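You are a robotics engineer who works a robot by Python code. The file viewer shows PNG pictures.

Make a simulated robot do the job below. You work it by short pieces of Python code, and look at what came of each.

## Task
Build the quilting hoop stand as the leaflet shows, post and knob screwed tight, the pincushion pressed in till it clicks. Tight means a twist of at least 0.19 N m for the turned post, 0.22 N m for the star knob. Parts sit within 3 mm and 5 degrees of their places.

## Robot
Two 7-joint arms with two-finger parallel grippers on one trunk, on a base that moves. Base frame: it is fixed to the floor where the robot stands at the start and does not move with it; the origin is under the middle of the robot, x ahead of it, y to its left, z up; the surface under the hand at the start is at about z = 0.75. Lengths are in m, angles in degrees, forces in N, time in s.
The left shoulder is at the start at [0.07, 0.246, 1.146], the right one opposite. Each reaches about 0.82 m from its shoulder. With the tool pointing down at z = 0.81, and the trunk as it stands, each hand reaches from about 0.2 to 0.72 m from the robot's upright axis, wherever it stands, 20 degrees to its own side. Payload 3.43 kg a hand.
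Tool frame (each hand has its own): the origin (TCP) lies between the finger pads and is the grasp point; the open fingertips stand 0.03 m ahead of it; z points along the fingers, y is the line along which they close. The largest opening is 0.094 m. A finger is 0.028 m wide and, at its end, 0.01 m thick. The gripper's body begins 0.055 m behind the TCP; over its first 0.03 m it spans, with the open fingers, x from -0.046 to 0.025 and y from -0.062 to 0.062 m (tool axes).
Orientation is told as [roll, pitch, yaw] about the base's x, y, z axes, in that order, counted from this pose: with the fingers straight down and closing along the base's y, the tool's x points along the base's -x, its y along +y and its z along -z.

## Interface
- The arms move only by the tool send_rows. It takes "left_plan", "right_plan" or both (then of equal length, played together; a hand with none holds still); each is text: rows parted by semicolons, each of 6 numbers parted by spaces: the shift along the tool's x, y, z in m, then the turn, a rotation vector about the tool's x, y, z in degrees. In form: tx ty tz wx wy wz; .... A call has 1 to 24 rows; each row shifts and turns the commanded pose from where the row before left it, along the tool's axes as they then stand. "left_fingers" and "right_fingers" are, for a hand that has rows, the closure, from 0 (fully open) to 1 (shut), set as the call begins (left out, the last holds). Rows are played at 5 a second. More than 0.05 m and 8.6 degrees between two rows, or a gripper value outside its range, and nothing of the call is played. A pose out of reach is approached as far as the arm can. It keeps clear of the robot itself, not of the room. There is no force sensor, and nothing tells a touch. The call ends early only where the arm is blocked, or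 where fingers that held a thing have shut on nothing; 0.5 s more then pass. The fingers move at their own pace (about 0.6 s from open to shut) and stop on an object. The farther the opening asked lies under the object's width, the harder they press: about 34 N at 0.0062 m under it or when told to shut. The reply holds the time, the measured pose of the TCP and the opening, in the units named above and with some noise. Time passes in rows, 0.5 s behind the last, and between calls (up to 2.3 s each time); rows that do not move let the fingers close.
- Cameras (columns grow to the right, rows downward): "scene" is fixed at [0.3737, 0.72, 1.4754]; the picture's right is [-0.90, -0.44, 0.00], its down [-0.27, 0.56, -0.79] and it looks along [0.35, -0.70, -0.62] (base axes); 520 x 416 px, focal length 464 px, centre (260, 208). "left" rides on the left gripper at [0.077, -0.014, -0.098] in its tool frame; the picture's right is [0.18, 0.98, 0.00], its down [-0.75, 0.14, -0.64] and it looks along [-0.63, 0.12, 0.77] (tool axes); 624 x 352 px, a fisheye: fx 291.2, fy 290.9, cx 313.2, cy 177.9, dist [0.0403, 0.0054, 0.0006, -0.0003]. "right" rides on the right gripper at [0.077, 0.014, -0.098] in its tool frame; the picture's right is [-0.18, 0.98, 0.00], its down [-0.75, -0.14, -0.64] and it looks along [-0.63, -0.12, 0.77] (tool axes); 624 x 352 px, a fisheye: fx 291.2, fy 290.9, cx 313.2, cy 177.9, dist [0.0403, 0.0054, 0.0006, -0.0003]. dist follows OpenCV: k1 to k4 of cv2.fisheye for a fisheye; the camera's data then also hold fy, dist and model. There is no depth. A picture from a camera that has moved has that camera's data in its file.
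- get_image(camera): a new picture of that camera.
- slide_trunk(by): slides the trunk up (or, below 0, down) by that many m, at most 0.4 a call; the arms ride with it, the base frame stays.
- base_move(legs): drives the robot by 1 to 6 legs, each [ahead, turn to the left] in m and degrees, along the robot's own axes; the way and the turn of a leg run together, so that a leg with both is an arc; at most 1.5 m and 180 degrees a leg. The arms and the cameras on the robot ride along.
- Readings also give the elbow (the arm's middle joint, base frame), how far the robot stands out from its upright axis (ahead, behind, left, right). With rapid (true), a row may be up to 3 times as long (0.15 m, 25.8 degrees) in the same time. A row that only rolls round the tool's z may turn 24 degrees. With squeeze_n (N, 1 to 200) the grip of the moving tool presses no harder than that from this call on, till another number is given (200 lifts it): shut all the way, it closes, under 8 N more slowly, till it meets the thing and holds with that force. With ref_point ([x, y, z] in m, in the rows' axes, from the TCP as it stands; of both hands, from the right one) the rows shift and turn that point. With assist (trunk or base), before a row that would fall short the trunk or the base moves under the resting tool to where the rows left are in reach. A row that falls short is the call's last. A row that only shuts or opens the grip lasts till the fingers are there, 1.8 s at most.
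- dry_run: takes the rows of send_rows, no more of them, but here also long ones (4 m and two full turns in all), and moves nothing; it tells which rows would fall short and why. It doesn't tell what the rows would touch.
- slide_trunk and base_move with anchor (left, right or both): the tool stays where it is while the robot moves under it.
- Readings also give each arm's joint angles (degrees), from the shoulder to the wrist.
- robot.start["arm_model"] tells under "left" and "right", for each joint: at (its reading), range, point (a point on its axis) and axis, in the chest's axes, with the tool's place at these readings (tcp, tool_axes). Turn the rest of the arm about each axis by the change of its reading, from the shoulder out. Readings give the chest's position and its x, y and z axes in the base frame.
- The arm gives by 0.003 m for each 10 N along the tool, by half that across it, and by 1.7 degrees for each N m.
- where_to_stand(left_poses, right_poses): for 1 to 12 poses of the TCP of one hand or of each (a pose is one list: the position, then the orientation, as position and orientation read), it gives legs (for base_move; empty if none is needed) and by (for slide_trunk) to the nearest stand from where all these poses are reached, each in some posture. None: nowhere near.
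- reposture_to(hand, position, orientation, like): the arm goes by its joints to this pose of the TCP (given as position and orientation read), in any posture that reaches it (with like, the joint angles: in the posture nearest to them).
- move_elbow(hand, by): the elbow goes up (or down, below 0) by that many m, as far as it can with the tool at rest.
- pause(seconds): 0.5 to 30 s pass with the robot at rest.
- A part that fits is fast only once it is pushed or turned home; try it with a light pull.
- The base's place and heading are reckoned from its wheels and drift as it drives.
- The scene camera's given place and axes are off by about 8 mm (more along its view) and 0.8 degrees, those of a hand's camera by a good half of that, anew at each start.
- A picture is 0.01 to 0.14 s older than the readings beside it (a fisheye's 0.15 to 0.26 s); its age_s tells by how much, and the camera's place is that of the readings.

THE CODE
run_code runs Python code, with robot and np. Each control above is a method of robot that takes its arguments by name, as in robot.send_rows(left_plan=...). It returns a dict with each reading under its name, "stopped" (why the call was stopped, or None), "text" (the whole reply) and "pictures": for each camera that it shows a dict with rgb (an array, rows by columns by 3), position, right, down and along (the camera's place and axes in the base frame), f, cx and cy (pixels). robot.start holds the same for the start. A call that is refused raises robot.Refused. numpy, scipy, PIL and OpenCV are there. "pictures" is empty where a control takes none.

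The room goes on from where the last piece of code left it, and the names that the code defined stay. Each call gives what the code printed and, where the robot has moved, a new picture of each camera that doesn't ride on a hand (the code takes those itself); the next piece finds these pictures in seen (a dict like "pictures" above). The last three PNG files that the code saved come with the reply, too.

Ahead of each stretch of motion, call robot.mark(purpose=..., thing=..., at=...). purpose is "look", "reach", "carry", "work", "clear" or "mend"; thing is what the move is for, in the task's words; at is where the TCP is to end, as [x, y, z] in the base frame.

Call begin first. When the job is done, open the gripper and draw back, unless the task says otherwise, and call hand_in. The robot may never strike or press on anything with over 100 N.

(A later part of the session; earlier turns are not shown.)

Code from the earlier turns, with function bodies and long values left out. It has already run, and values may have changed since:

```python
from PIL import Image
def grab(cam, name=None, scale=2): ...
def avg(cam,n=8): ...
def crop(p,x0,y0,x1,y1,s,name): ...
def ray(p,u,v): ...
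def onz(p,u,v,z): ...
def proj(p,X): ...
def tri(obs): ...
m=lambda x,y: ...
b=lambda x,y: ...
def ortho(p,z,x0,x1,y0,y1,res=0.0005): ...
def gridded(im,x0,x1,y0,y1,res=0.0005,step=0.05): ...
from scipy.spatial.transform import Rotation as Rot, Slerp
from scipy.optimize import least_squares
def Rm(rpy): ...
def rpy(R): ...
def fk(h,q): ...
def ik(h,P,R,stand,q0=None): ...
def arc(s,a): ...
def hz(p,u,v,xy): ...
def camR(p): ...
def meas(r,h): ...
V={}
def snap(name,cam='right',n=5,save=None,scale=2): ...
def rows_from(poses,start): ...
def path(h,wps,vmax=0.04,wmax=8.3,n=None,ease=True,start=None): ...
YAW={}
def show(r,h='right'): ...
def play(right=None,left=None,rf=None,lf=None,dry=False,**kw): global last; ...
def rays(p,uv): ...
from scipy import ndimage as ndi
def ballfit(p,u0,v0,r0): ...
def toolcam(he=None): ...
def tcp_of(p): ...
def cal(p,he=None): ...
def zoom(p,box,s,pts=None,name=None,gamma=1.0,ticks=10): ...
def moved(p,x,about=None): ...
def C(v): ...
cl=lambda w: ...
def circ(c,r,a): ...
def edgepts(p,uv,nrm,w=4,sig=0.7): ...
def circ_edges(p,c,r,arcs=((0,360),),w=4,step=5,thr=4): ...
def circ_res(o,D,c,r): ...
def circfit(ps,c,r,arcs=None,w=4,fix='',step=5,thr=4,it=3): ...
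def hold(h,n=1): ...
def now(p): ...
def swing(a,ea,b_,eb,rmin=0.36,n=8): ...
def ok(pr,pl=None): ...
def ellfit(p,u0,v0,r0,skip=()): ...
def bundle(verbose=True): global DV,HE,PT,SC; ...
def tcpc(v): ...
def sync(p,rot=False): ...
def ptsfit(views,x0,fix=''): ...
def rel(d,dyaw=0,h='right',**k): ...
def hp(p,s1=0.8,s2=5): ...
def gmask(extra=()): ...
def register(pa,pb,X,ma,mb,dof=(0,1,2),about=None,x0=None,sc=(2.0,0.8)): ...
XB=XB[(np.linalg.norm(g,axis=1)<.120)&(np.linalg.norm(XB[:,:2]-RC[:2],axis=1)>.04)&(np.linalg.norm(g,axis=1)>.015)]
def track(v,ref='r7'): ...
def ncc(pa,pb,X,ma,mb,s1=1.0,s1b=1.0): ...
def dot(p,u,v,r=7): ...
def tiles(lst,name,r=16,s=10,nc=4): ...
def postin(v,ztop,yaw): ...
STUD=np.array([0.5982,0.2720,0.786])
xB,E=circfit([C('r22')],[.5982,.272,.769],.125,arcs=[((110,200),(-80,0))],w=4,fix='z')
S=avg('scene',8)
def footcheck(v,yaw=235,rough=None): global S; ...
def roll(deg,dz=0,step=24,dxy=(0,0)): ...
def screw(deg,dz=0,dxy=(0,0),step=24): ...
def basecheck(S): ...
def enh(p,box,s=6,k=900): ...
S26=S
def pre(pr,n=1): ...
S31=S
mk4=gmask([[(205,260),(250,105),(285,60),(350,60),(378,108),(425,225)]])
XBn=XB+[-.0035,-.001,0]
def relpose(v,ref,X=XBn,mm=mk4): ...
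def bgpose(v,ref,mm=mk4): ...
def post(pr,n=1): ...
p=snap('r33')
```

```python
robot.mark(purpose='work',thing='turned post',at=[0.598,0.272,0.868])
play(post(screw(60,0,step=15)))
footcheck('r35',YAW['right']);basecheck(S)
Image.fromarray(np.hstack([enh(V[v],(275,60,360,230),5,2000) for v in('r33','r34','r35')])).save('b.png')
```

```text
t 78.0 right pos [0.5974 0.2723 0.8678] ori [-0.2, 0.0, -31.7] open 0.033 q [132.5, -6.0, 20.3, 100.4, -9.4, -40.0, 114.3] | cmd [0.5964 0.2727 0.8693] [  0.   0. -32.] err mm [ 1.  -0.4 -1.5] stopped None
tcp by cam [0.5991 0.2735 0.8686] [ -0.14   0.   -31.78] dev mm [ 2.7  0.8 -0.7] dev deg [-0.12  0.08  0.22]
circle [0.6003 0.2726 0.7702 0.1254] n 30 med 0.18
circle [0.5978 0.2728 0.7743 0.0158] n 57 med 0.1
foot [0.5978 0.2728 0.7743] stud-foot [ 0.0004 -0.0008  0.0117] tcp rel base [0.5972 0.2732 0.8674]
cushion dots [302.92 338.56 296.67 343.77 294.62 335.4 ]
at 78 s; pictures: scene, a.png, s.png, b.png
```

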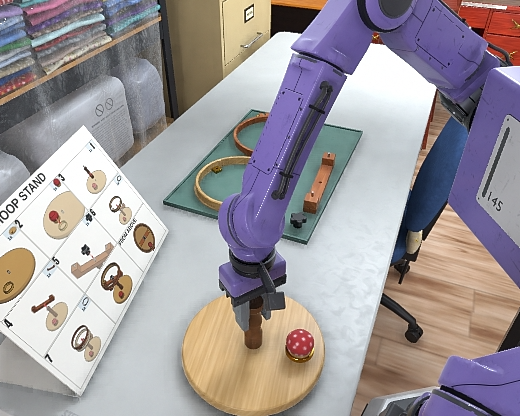

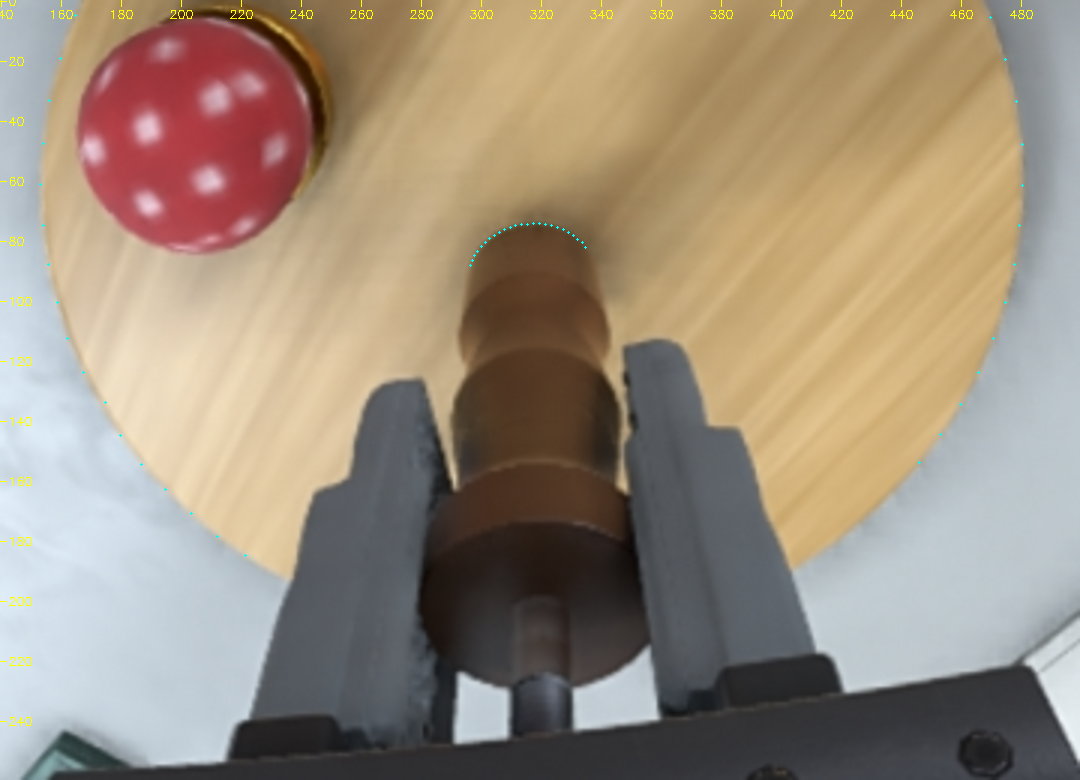

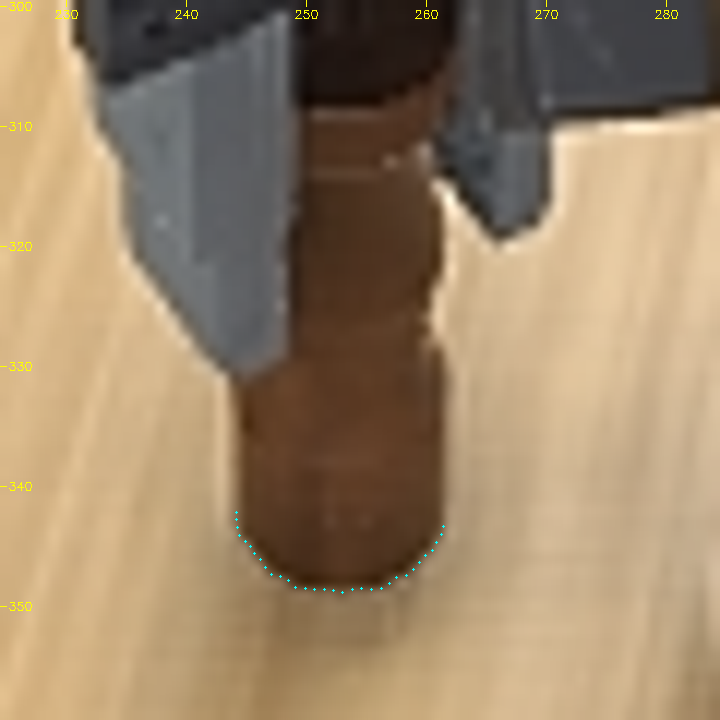

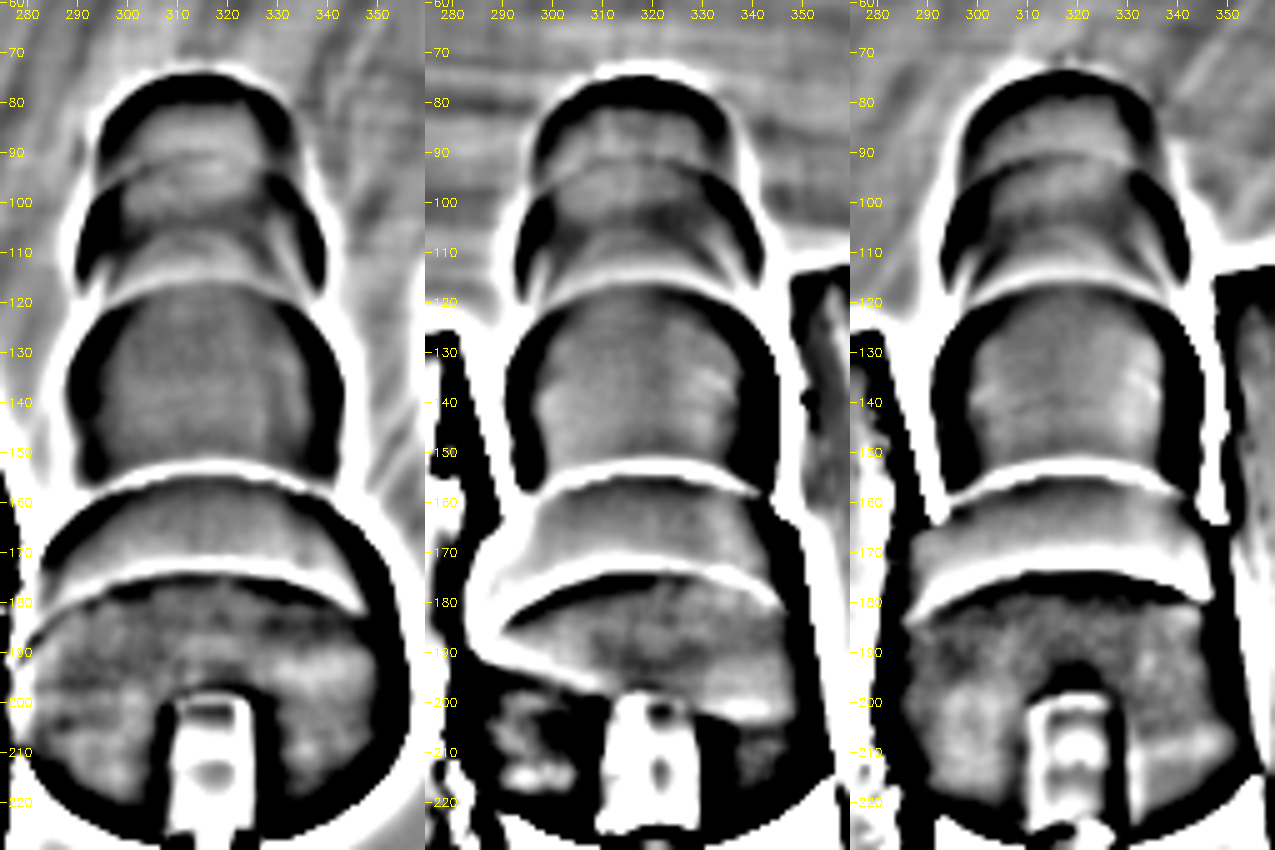

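```python
play(post(screw(36,0,step=10)))
footcheck('r36',YAW['right']);basecheck(S)
Image.fromarray(np.hstack([enh(V[v],(275,60,360,230),5,2000) for v in('r33','r35','r36')])).save('b.png')
```

```text
t 80.1 right pos [0.5975 0.2723 0.8679] ori [-0.2, -0.3, -67.9] open 0.033 q [134.5, -12.5, 15.8, 100.4, 4.8, -38.6, 139.6] | cmd [0.5964 0.2727 0.8693] [  0.   0. -68.] err mm [ 1.1 -0.4 -1.4] stopped None
tcp by cam [0.5977 0.2719 0.8673] [ -0.2   -0.31 -67.84] dev mm [ 1.3 -0.8 -2. ] dev deg [-0.36  0.07  0.16]
circle [0.598  0.27   0.7687 0.1254] n 30 med 0.18
circle [0.5981 0.273  0.7737 0.0158] n 57 med 0.12
foot [0.5981 0.273  0.7737] stud-foot [ 0.0001 -0.001   0.0123] tcp rel base [0.598  0.2741 0.8675]
cushion dots [302.92 338.55 296.66 343.75 294.61 335.41]
at 80 s; pictures: scene, a.png, s.png, b.png
```

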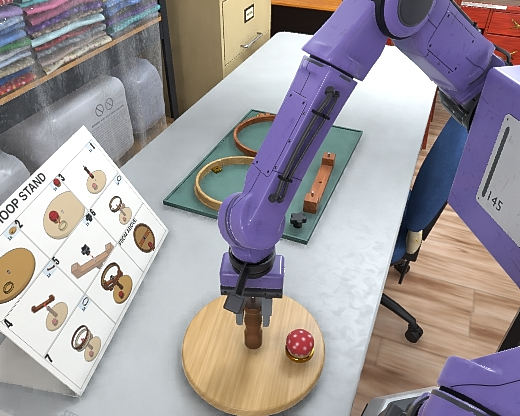

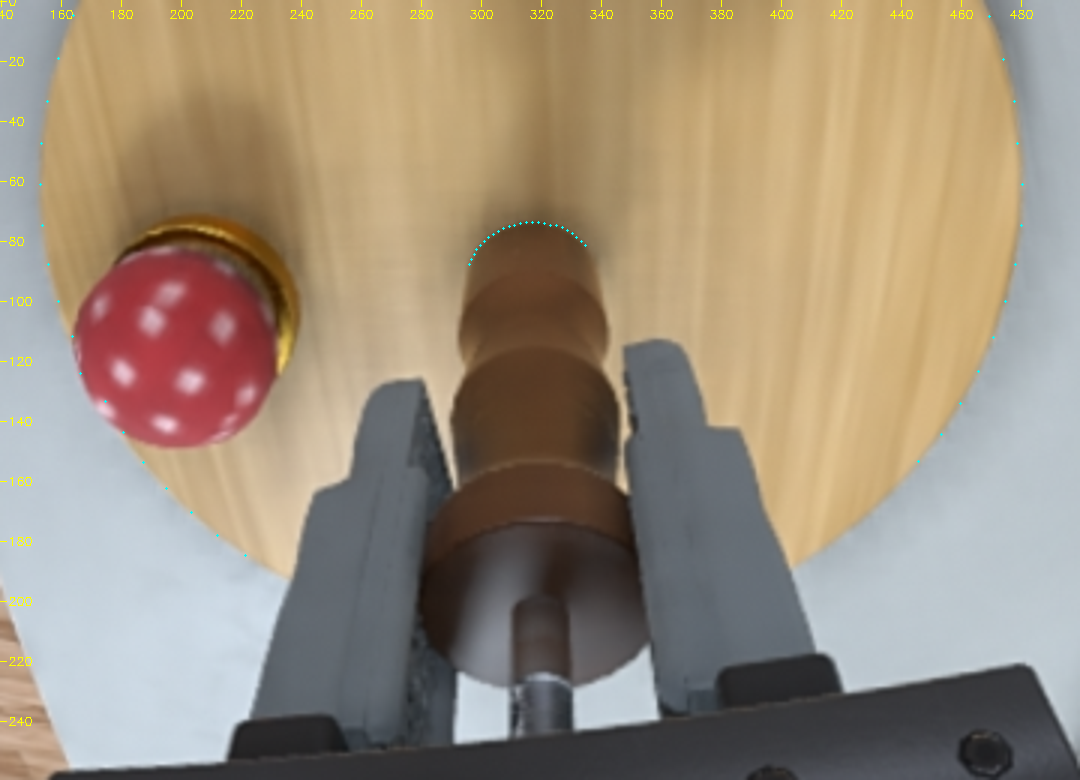

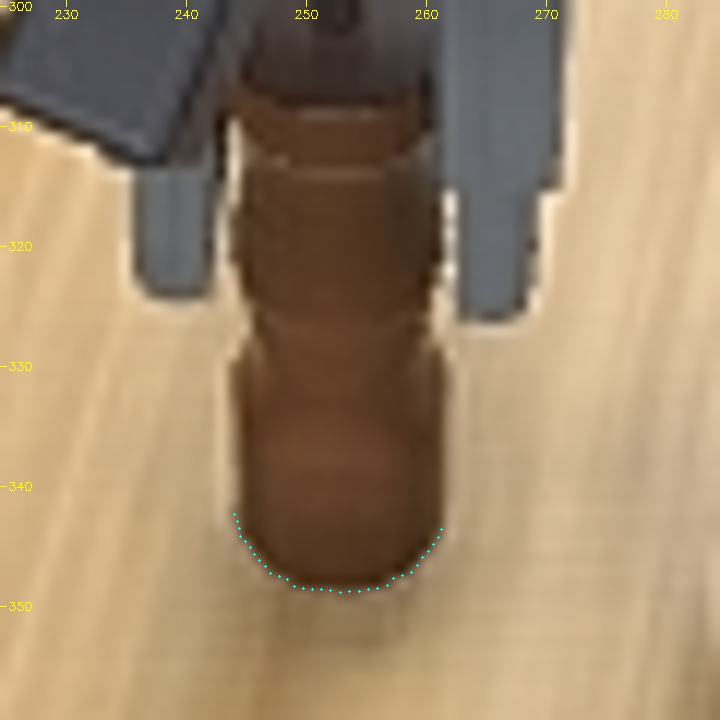

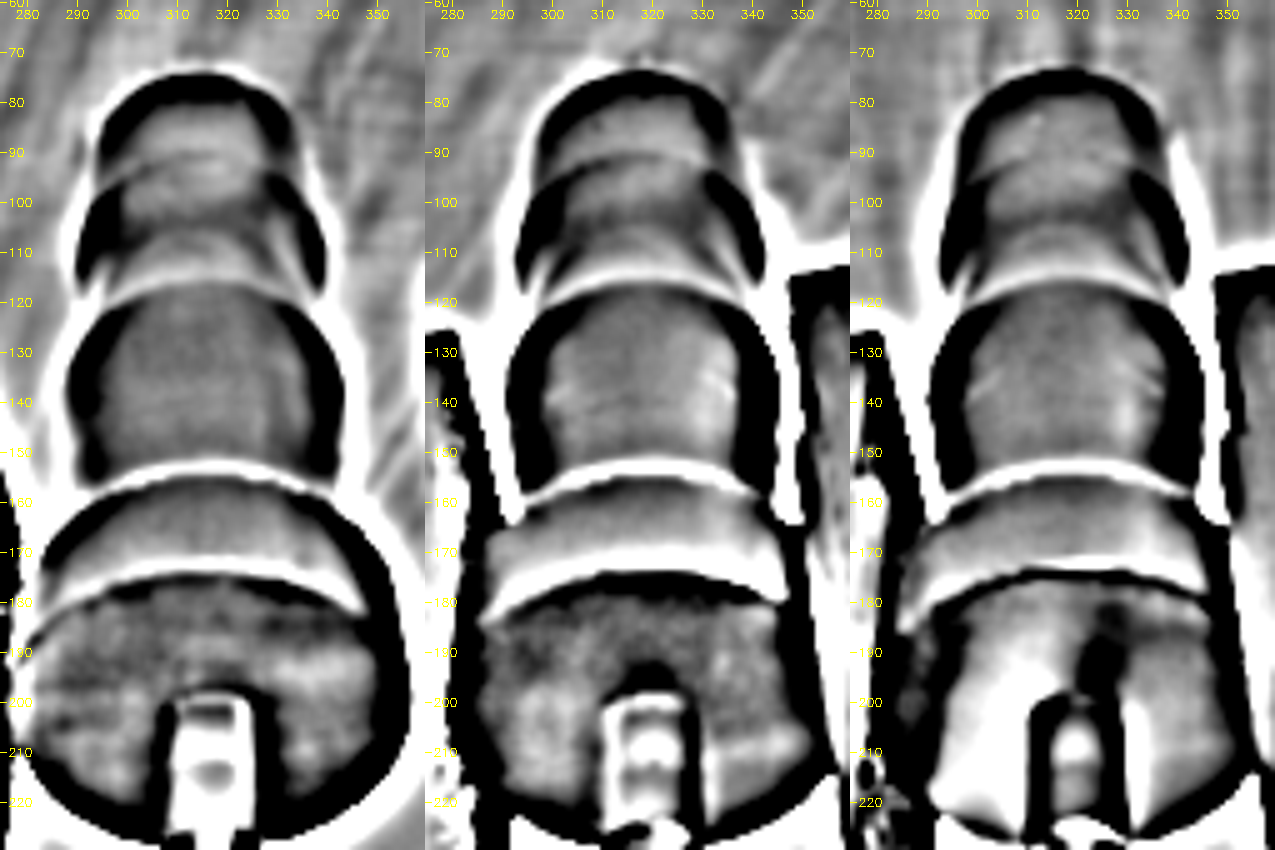

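```python
def vedge(p,u0,u1,v0,v1,sign,ch=None):
    im=p['rgb'].astype(float);g=(im.mean(-1) if ch is None else im[...,ch])[:,u0:u1].mean(1);t=np.arange(v0-4,v1+4,.02);val=ndi.map_coordinates(g,[t],order=3);d=sign*ndi.gaussian_filter1d(val,40,order=1);d[(t<v0)|(t>v1)]=-1e9;return round(t[np.argmax(d)],2)
for v in ['r%d'%i for i in range(25,37)]:
    p=V[v];print(v,'foot',vedge(p,313,321,66,80,-1),'top edge',vedge(p,314,324,160,180,-1,0),'z read',p['tcp'][0],'cam',tcp_of(p)[0][2].round(4),'yaw dev',(rpy(p['tcp'][1])[2]-rpy(p['cmd'][1])[2]).round(2))
for n,s_ in(('26',S26),('31',S31),('36',S)):
    g=s_['rgb'].astype(float).mean(-1);reg=g[342:353,242:264];lo=np.median(g[342:345,248:258]);hi=np.median(g[351:354,246:260])
    print(n,vedge(s_,248,258,344,352,1),(np.clip((hi-reg)/(hi-lo),0,1).sum()/18).round(3))
Image.fromarray(np.hstack([zoom(V[v],(295,160,345,250),9,gamma=.6) for v in('r34','r35','r36')])).save('a.png')
```

```text
r25 foot 70.04 top edge 164.38 z read [0.5978 0.2704 0.8735] cam 0.8736 yaw dev 0.0
r26 foot 71.6 top edge 166.98 z read [0.5976 0.2734 0.873 ] cam 0.8723 yaw dev 0.1
r27 foot 73.24 top edge 169.6 z read [0.5983 0.2726 0.8722] cam 0.8712 yaw dev 0.1
r28 foot 72.4 top edge 171.1 z read [0.5964 0.2728 0.8703] cam 0.8685 yaw dev 0.4
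r29 foot 73.48 top edge 173.46 z read [0.5983 0.2708 0.8666] cam 0.8669 yaw dev -0.1
r30 foot 71.98 top edge 168.16 z read [0.5975 0.2716 0.8703] cam 0.8705 yaw dev 0.2
r31 foot 74.66 top edge 174.3 z read [0.5987 0.2741 0.8691] cam 0.8683 yaw dev -0.3
r32 foot 74.46 top edge 173.34 z read [0.5988 0.2741 0.8691] cam 0.8689 yaw dev -0.2
r33 foot 74.6 top edge 173.7 z read [0.5975 0.2715 0.8688] cam 0.8687 yaw dev 0.1
r34 foot 74.8 top edge 173.74 z read [0.5974 0.2722 0.8679] cam 0.8687 yaw dev -0.2
r35 foot 74.18 top edge 173.58 z read [0.5974 0.2723 0.8678] cam 0.8686 yaw dev 0.3
r36 foot 73.62 top edge 173.42 z read [0.5975 0.2723 0.8679] cam 0.8673 yaw dev 0.1
26 347.42 5.051
31 348.46 5.571
36 348.56 5.717
at 80 s; pictures: a.png
```

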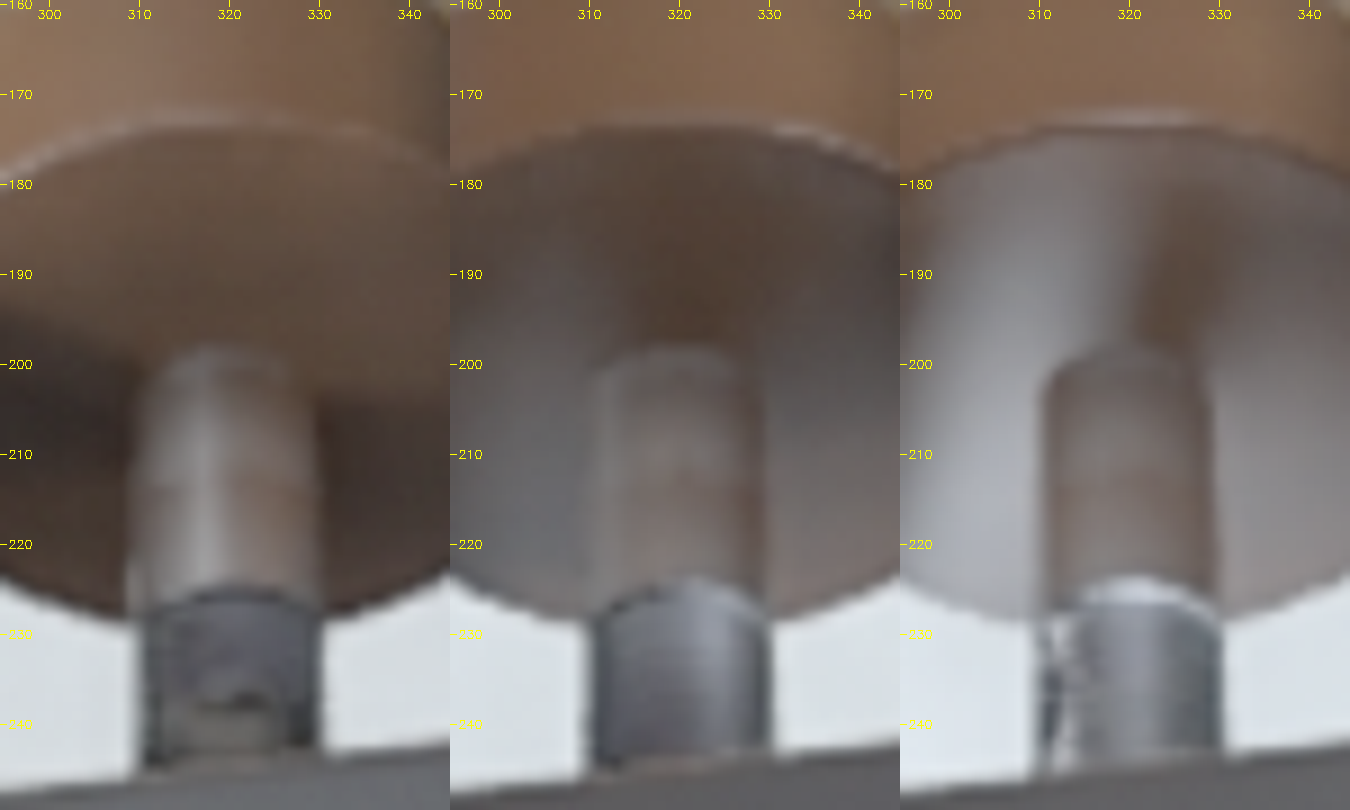

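```python
S36=S
robot.mark(purpose='work',thing='turned post',at=[0.598,0.272,0.868])
play(pre(screw(-280,0.002)),rf=cl(0.048))
p=snap('r37');now(p)
play(post(pre(screw(280,-.002))),rf=1.0,squeeze_n=10)
footcheck('r38',YAW['right']);basecheck(S);print(vedge(S,248,258,344,352,1))
Image.fromarray(np.hstack([enh(V[v],(275,60,360,230),5,2000) for v in('r37','r38')])).save('b.png')
```

```text
t 84.6 right pos [0.5978 0.2709 0.8702] ori [0.1, -0.2, -148.0] open 0.0479 q [103.8, 28.9, 60.2, 100.6, -59.5, -77.7, -85.9] | cmd [0.5964 0.2727 0.8713] [   0.    0. -148.] err mm [ 1.4 -1.8 -1.1] stopped None
tcp by cam [0.5975 0.2706 0.8697] [   0.15   -0.13 -147.9 ] dev mm [ 1.1 -2.1 -1.6] dev deg [-0.2   0.03  0.1 ]
t 89.1 right pos [0.5977 0.2724 0.8702] ori [-0.2, 0.1, -68.2] open 0.0331 q [134.4, -11.1, 16.5, 100.5, 2.6, -38.7, 141.3] | cmd [0.5964 0.2727 0.8693] [  0.   0. -68.] err mm [ 1.3 -0.3  0.9] stopped None
tcp by cam [0.5983 0.2718 0.8687] [ -0.17   0.13 -68.19] dev mm [ 1.9 -0.9 -0.6] dev deg [ 0.05  0.21 -0.19]
circle [0.5989 0.2702 0.7685 0.1254] n 29 med 0.18
circle [0.5981 0.2725 0.7721 0.0158] n 57 med 0.1
foot [0.5981 0.2725 0.7721] stud-foot [ 0.0001 -0.0005  0.0139] tcp rel base [0.5977 0.2739 0.8692]
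cushion dots [302.92 338.56 296.65 343.76 294.62 335.41]
348.86
at 89 s; pictures: scene, a.png, s.png, b.png
```

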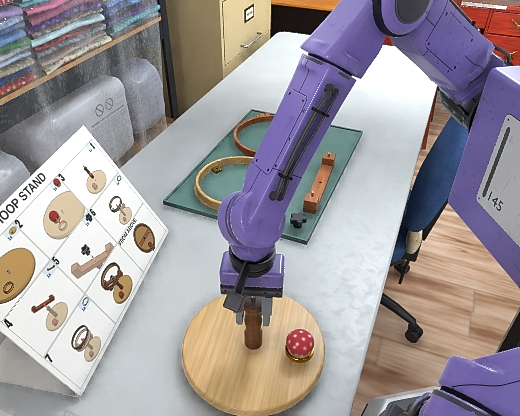

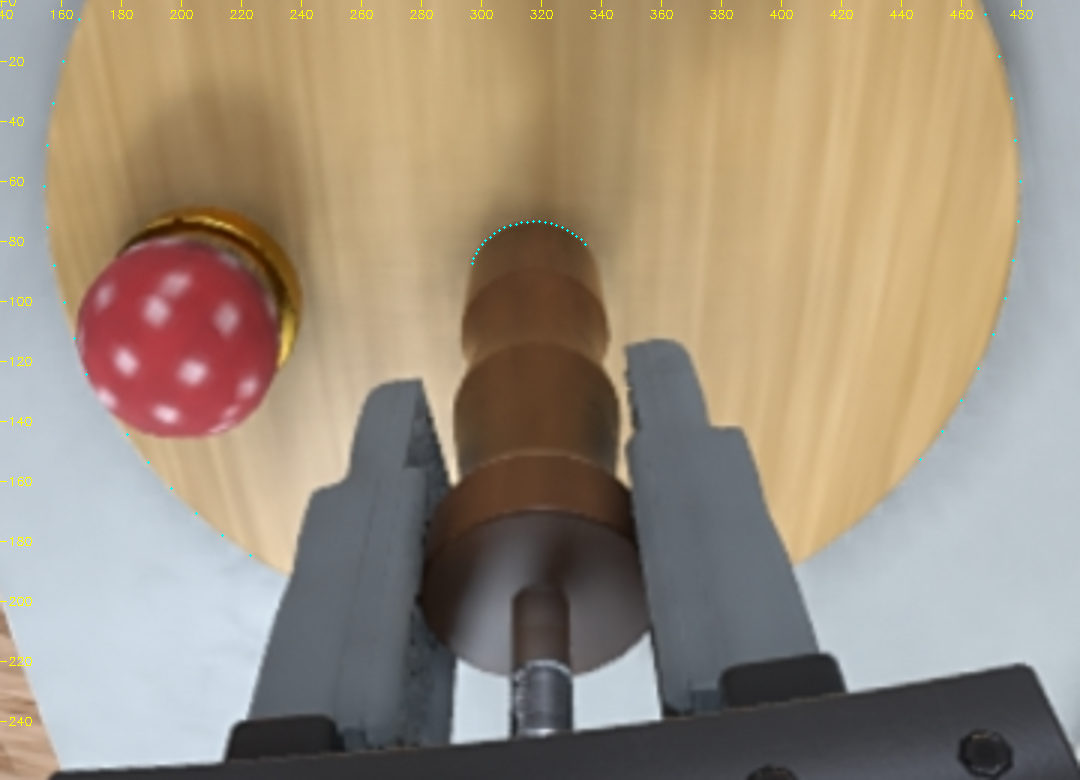

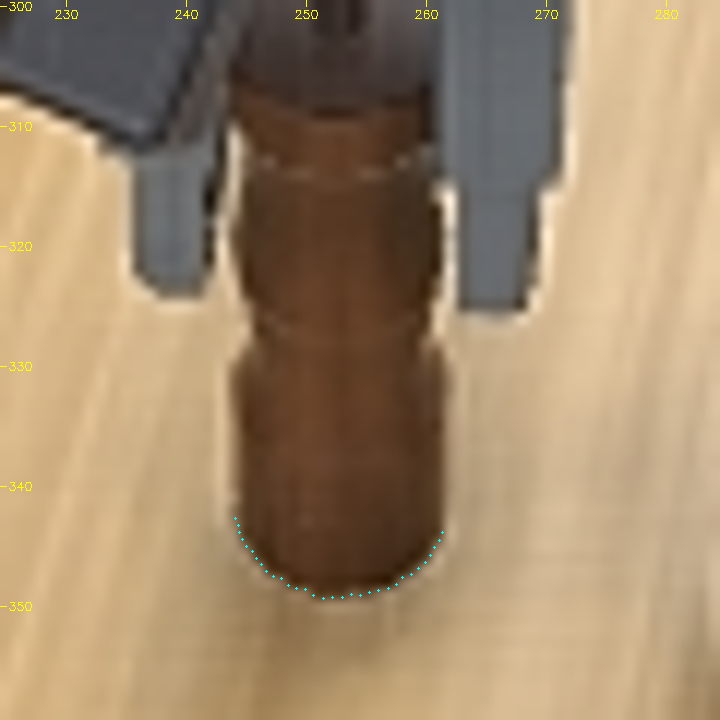

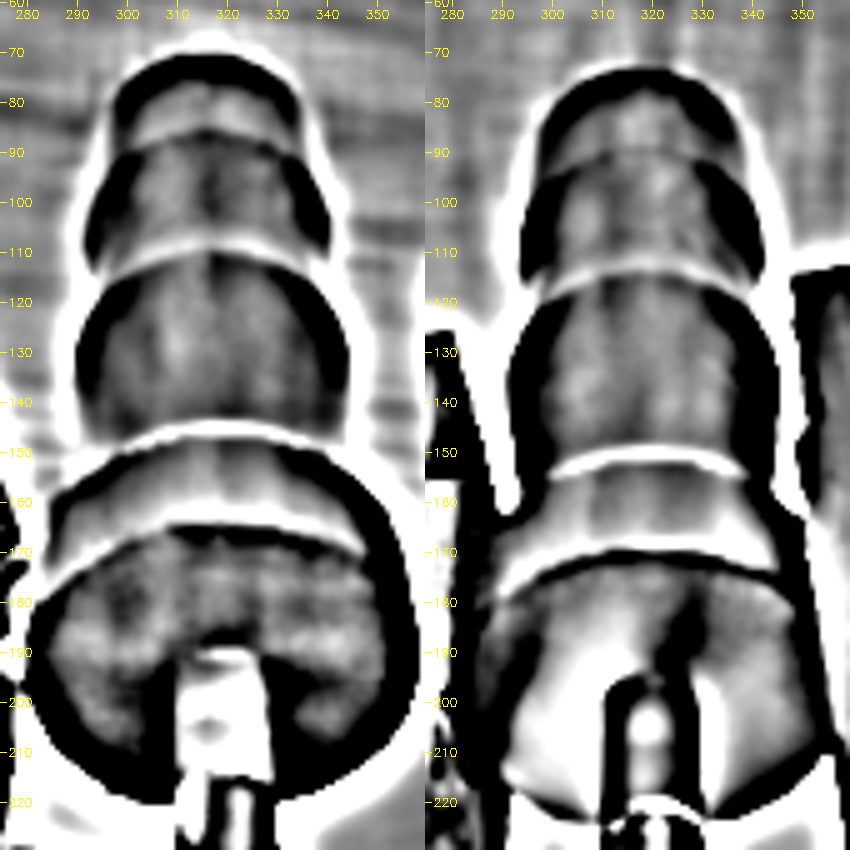

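```python
S38=S
play(post(pre(roll(24,step=6.1),2)),rf=1.0,squeeze_n=17)
footcheck('r39',YAW['right']);basecheck(S);print(vedge(S,248,258,344,352,1))
Image.fromarray(np.hstack([enh(V[v],(275,60,360,230),5,2000) for v in('r37','r38','r39')])).save('b.png')
```

```text
t 90.7 right pos [0.5977 0.2723 0.8702] ori [-0.1, -0.3, -91.7] open 0.0327 q [135.6, -15.6, 13.7, 100.3, 12.0, -38.8, 158.2] | cmd [0.5964 0.2727 0.8693] [  0.   0. -92.] err mm [ 1.3 -0.4  0.9] stopped None
tcp by cam [0.5988 0.272  0.8686] [ -0.15  -0.24 -91.72] dev mm [ 2.4 -0.7 -0.7] dev deg [-0.24  0.16  0.28]
circle [0.599  0.2701 0.7683 0.1254] n 28 med 0.17
circle [0.5981 0.2727 0.772  0.0158] n 57 med 0.1
foot [0.5981 0.2727 0.772 ] stud-foot [ 0.0001 -0.0007  0.014 ] tcp rel base [0.5983 0.2741 0.8692]
cushion dots [302.92 338.55 296.68 343.77 294.62 335.41]
348.88
at 91 s; pictures: scene, a.png, s.png, b.png
```

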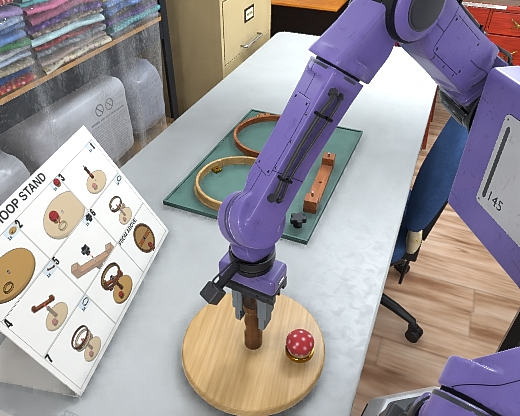

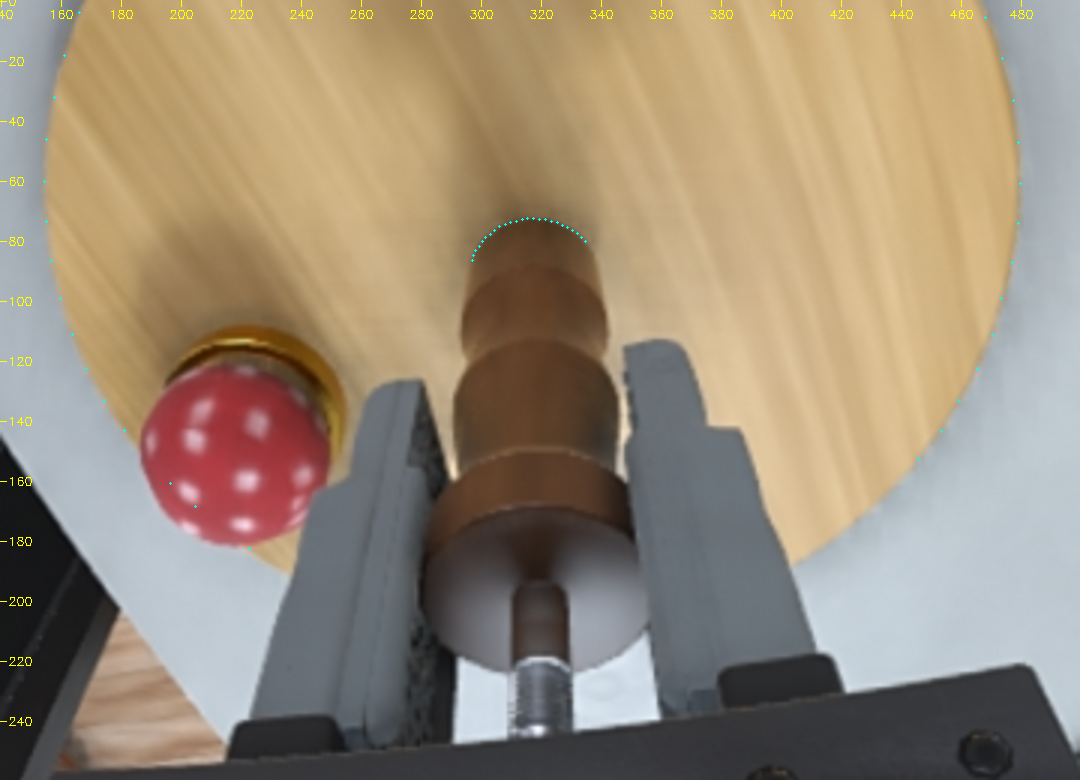

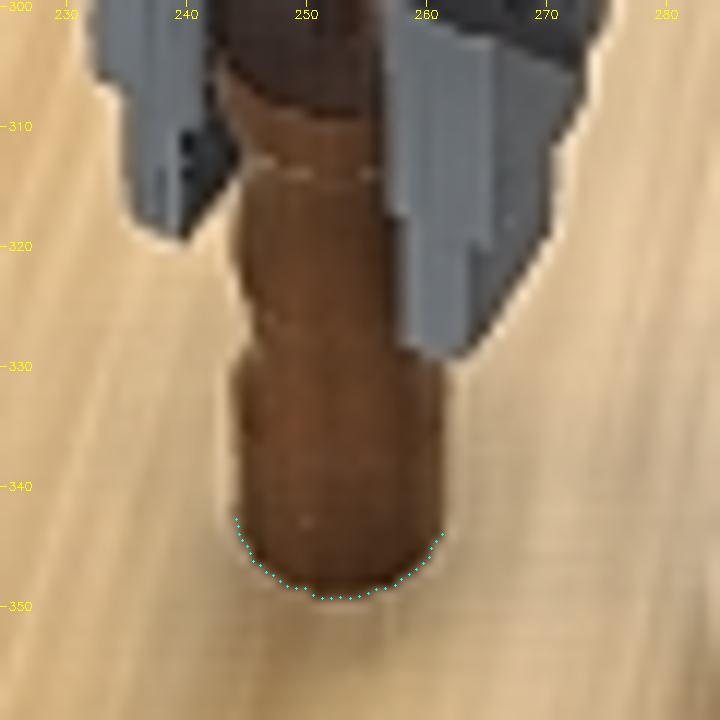

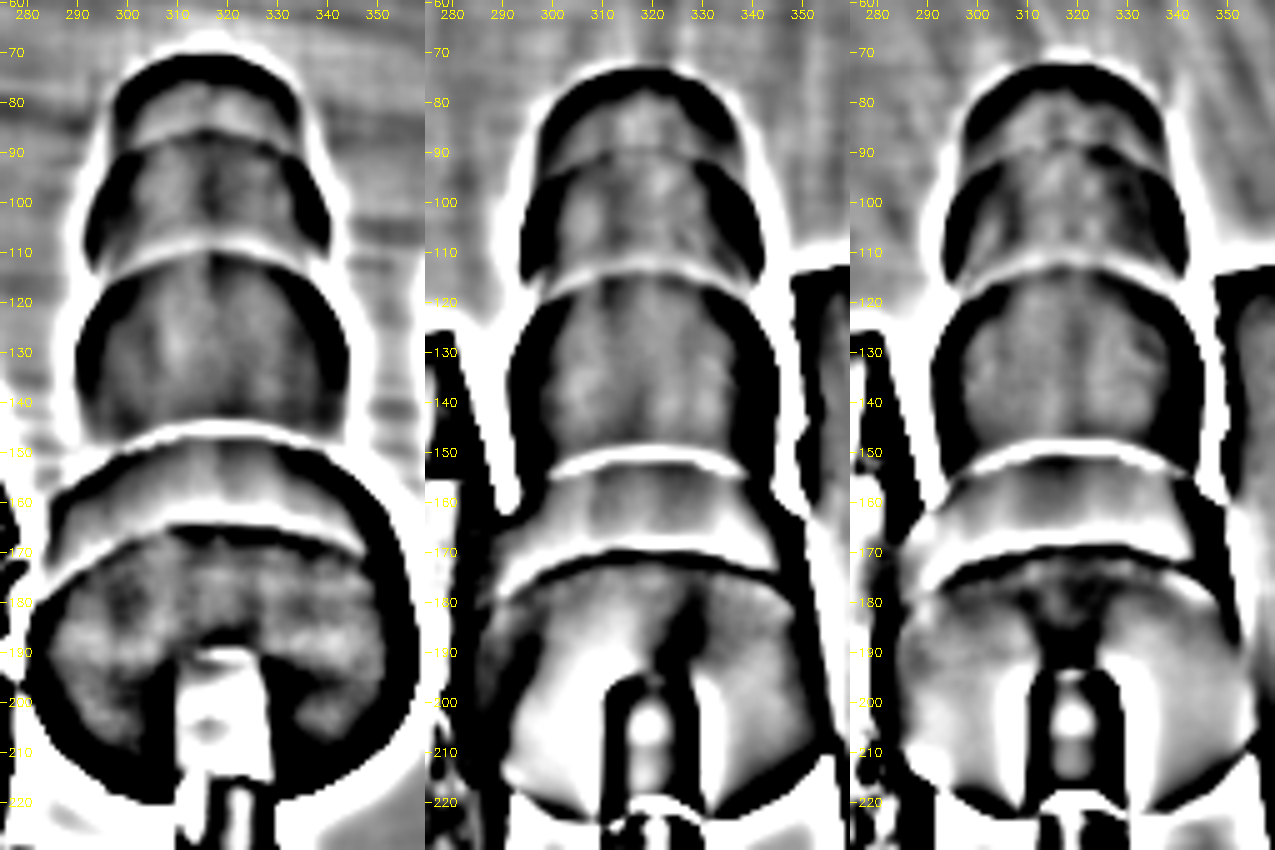

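```python
robot.mark(purpose='clear',thing='turned post',at=[0.598,0.272,0.96])
play(hold('right'),rf=cl(0.06),squeeze_n=200)
p=snap('r40');now(p)
mk5=gmask([[(170,260),(225,115),(285,60),(350,60),(400,100),(460,225)]])
bgpose('r40','r39',mk5);print(rpy(tcp_of(V['r39'])[1]))
print('yoke',PT['yhole'],PT['ypinL'],PT['ypinR'],np.degrees(np.arctan2(*(PT['ypinL']-PT['ypinR'])[1::-1])),np.linalg.norm(PT['ypinL']-PT['ypinR']))
for v,uv,r_ in(('r40',(217.5,151),31),('r26',(427,127),32),('r35',(205,44),38),('r36',(197.5,115),33)):
    e=ellfit(V[v],*uv,r_);P,R=tcpc(v);yw=rpy(R)[2]
    x2,E0=circfit([C(v)],xB[:3],xB[3],arcs=[((yw-135,yw-50),(yw+55,yw+135))],w=4,fix='r')
    X=onz(C(v),*e[:2],x2[2]+.025)-x2[:3];print(v,X,np.degrees(np.arctan2(X[1],X[0])))
```

```text
t 91.2 right pos [0.5969 0.2708 0.8693] ori [-0.2, -0.4, -91.7] open 0.0596 q [135.5, -15.6, 13.7, 100.4, 12.0, -38.8, 158.3] | cmd [0.5964 0.2727 0.8693] [  0.   0. -92.] err mm [ 0.5 -1.9 -0. ] stopped None
tcp by cam [0.5967 0.2704 0.8691] [ -0.15  -0.33 -91.78] dev mm [ 0.3 -2.3 -0.2] dev deg [-0.32  0.16  0.22]
r40 vs r39 [0.5976 0.2713 0.8684] [ -0.03  -0.55 -92.84] cmd yaw -92.0 0.98 12315
[ -0.15    -0.2412 -91.7207]
yoke [ 0.6661 -0.2464  0.7689] [ 0.6526 -0.153   0.8033] [ 0.6791 -0.3387  0.8035] 98.10282904137014 0.1875416740305104
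circle [0.5978 0.2697 0.7692 0.1254] n 27 med 0.08
r40 [-0.0808 -0.0208  0.025 ] -165.53987321313198
circle [0.5972 0.2724 0.7681 0.1254] n 27 med 0.14
r26 [-0.0812 -0.0176  0.025 ] -167.78845523385377
circle [0.6003 0.2726 0.7702 0.1254] n 31 med 0.2
r35 [-0.08   -0.0208  0.025 ] -165.43132300420942
circle [0.598  0.2699 0.7688 0.1254] n 30 med 0.19
r36 [-0.0799 -0.0203  0.025 ] -165.7291694610056
at 91 s; pictures: scene
```

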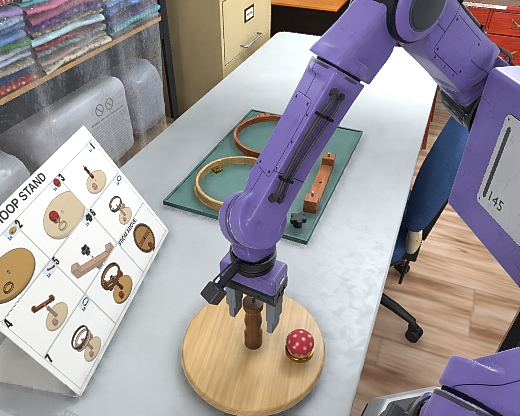

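```python
YH=PT['yhole'].copy()
pr=post(path('right',[((0.5964,0.2727,0.93),(0,0,-92))]+swing((0.5964,0.2727,0.975),(0,0,-92),(0.666,-0.246,0.89),(0,0,-82),rmin=0.34)+[((0.666,-0.246,0.84),(0,0,-81.9))],vmax=0.046))
if ok(pr):
    robot.mark(purpose='reach',thing='yoke',at=[0.666,-0.246,0.79])
    play(pr);p=snap('r41',save='a.png');now(p)
    S41=avg('scene',8);zoom(S41,(225,275,325,375),10,name='s.png')
```

```text
18 every row is in reach
t 95.3 right pos [ 0.6686 -0.2469  0.841 ] ori [0.1, -0.3, -81.9] open 0.0596 q [160.6, 37.5, -56.8, 122.0, -3.3, -19.1, 67.9] | cmd [ 0.666 -0.246  0.84 ] [  0.    0.  -81.9] err mm [ 2.6 -0.9  1. ] stopped None
tcp by cam [ 0.6701 -0.2478  0.8422] [ -0.03  -0.11 -82.  ] dev mm [ 4.1 -1.8  2.2] dev deg [-0.11  0.01 -0.1 ]
at 95 s; pictures: scene, a.png, s.png
```

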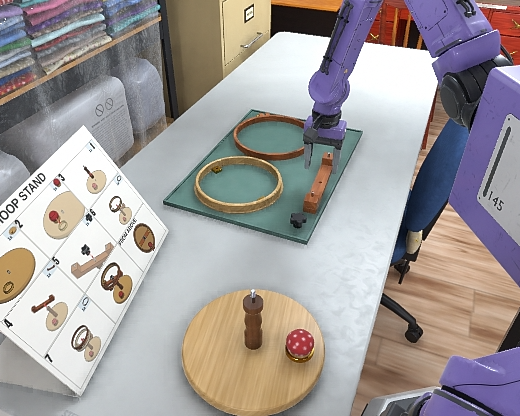

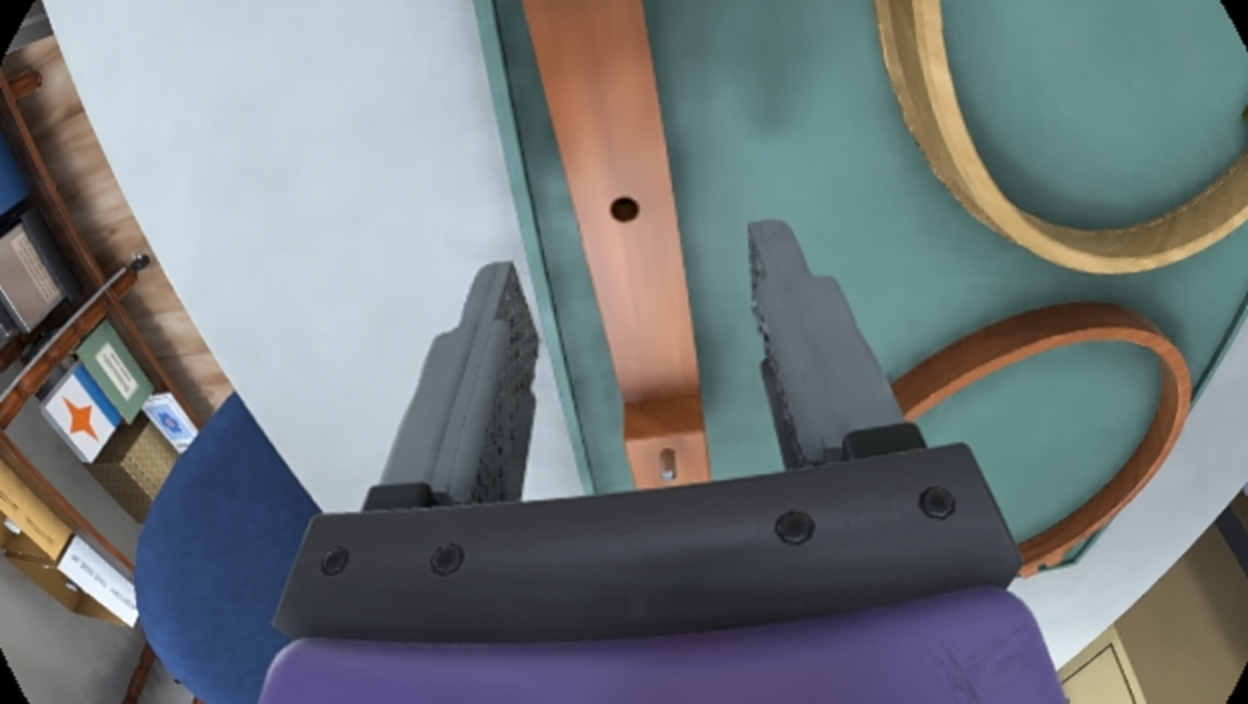

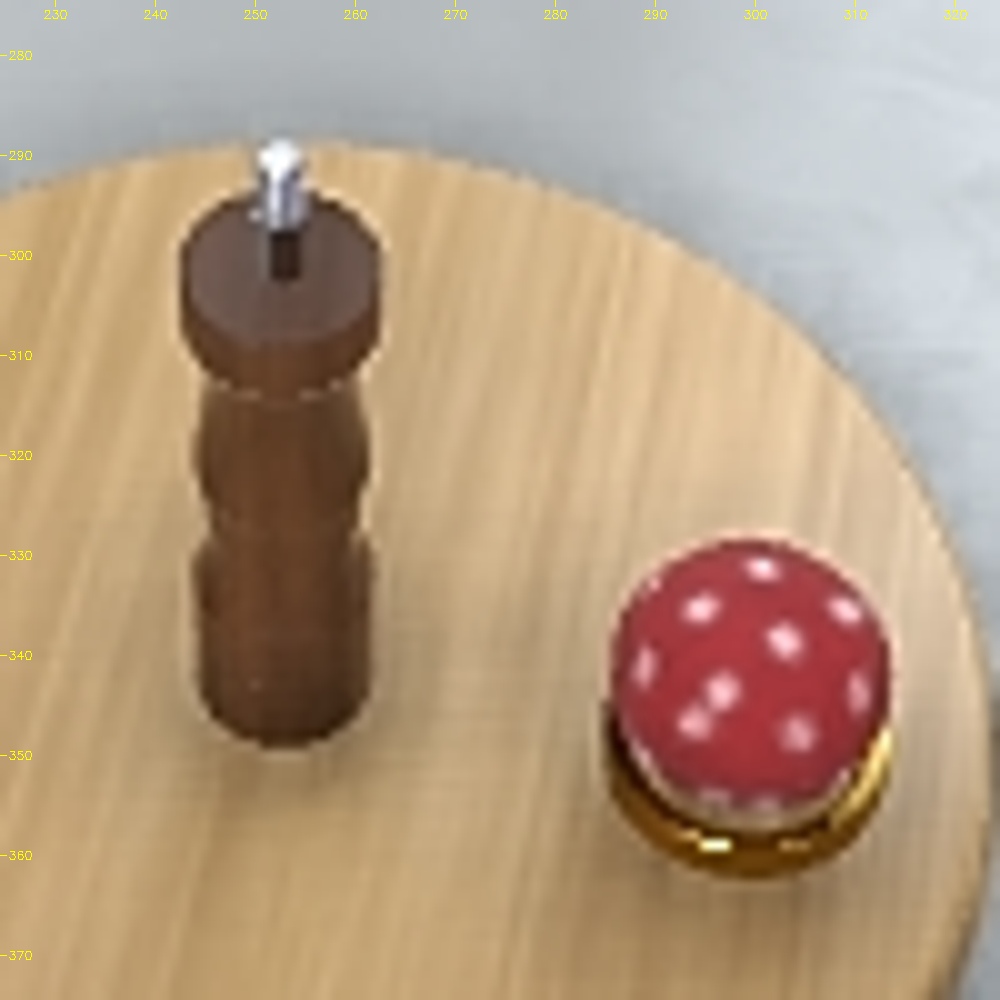

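```python
P,R=tcpc('r41')
xh,E=circfit([C('r41')],onz(C('r41'),311.8,104,.770),.0045,w=3,fix='z');print(R.T@(xh[:3]-P),xh[:3]-P)
def line_edges(p,A,B,w=4,n=40):
    X=np.linspace(A,B,n);uv=proj(p,X);t=np.gradient(uv,axis=0);t/=np.linalg.norm(t,axis=1)[:,None];e,s=edgepts(p,uv,np.c_[t[:,1],-t[:,0]],w);e=e[s>4]
    Q=np.array([onz(p,u,v,A[2]) for u,v in e]);d=(B-A)[:2]/np.linalg.norm((B-A)[:2]);nr=np.array([-d[1],d[0]]);s_=(Q[:,:2]-A[:2])@d;o=(Q[:,:2]-A[:2])@nr
    k=least_squares(lambda k:(k[0]*s_+k[1]-o)*1000,[0,0],loss='cauchy',f_scale=.3).x
    print('line dir',round(np.degrees(np.arctan2(d[1],d[0])+k[0]),2),'offset at mid',round(k[1]+k[0]*s_.mean(),4),len(e));return e
d=np.array([np.cos(np.radians(98.1)),np.sin(np.radians(98.1)),0]);nr=np.array([-d[1],d[0],0])
e1=line_edges(C('r41'),xh[:3]+.017*nr-.06*d,xh[:3]+.017*nr+.06*d,6);e2=line_edges(C('r41'),xh[:3]-.017*nr-.06*d,xh[:3]-.017*nr+.06*d,6)
zoom(V['r41'],(240,0,400,260),4,np.r_[e1,e2,E[0]],'a.png',ticks=20)
print(tri([(C('r41'),*proj(C('r41'),xh[:3])),(C('r18'),358.2,217.6),(SC,*m(1157,610))]))
```

```text
circle [ 0.6666 -0.2459  0.77    0.0045] n 72 med 0.09
[ 0.0024 -0.0032  0.0721] [-0.0035  0.0018 -0.0722]
line dir 97.85 offset at mid -0.0012 40
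line dir 97.71 offset at mid 0.0009 40
(array([ 0.6663, -0.2468,  0.7688]), [0.0004, 0.0, 0.0004])
at 95 s; pictures: a.png
```

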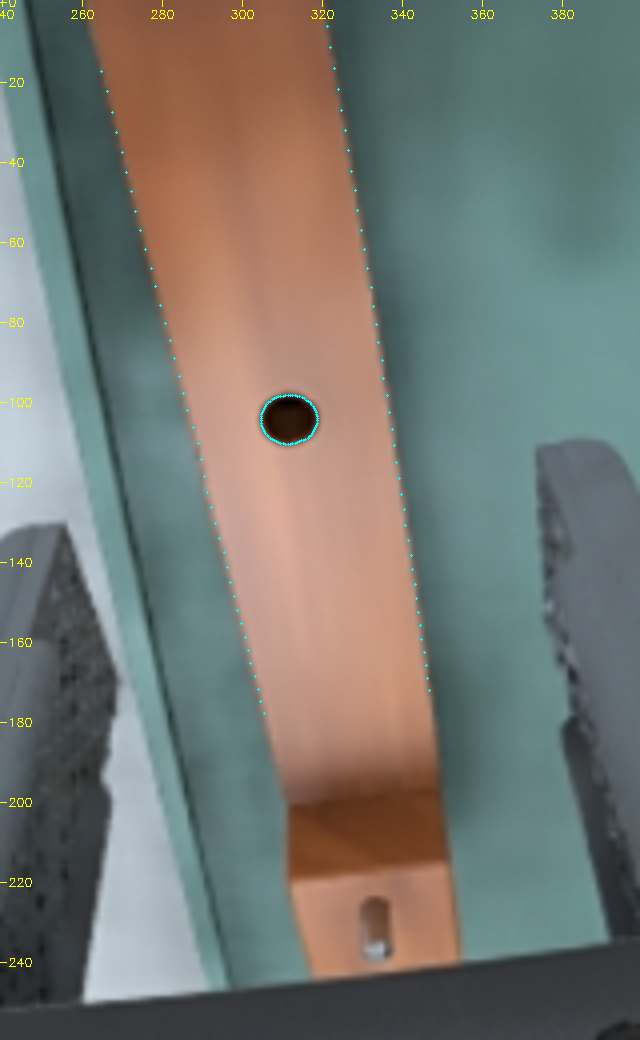

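```python
robot.mark(purpose='reach',thing='yoke',at=[0.6663,-0.2465,0.7905])
play(post(rel([-.003,.001,-.0505],-.3,vmax=.02)),rf=cl(0.045))
p=snap('r42');now(p);P,R=tcpc('r42')
xh,E=circfit([C('r42')],[.6663,-.2465,.769],.0045,w=6,fix='z');print(R.T@(xh[:3]-P))
zoom(p,(220,60,420,260),5,E[0],'a.png',ticks=20)
```

```text
t 96.5 right pos [ 0.6652 -0.2467  0.7924] ori [0.0, -0.3, -81.9] open 0.0442 q [152.6, 45.0, -52.1, 118.2, -4.9, -12.5, 66.3] | cmd [ 0.663  -0.245   0.7895] [  0.    0.  -82.2] err mm [ 2.2 -1.7  2.9] stopped None
tcp by cam [ 0.6663 -0.2478  0.7938] [ -0.16  -0.2  -81.91] dev mm [ 3.3 -2.8  4.3] dev deg [-0.22  0.13  0.28]
circle [ 0.6671 -0.2484  0.769   0.0046] n 72 med 0.1
[-0.0006  0.0007  0.0248]
at 96 s; pictures: scene, a.png
```

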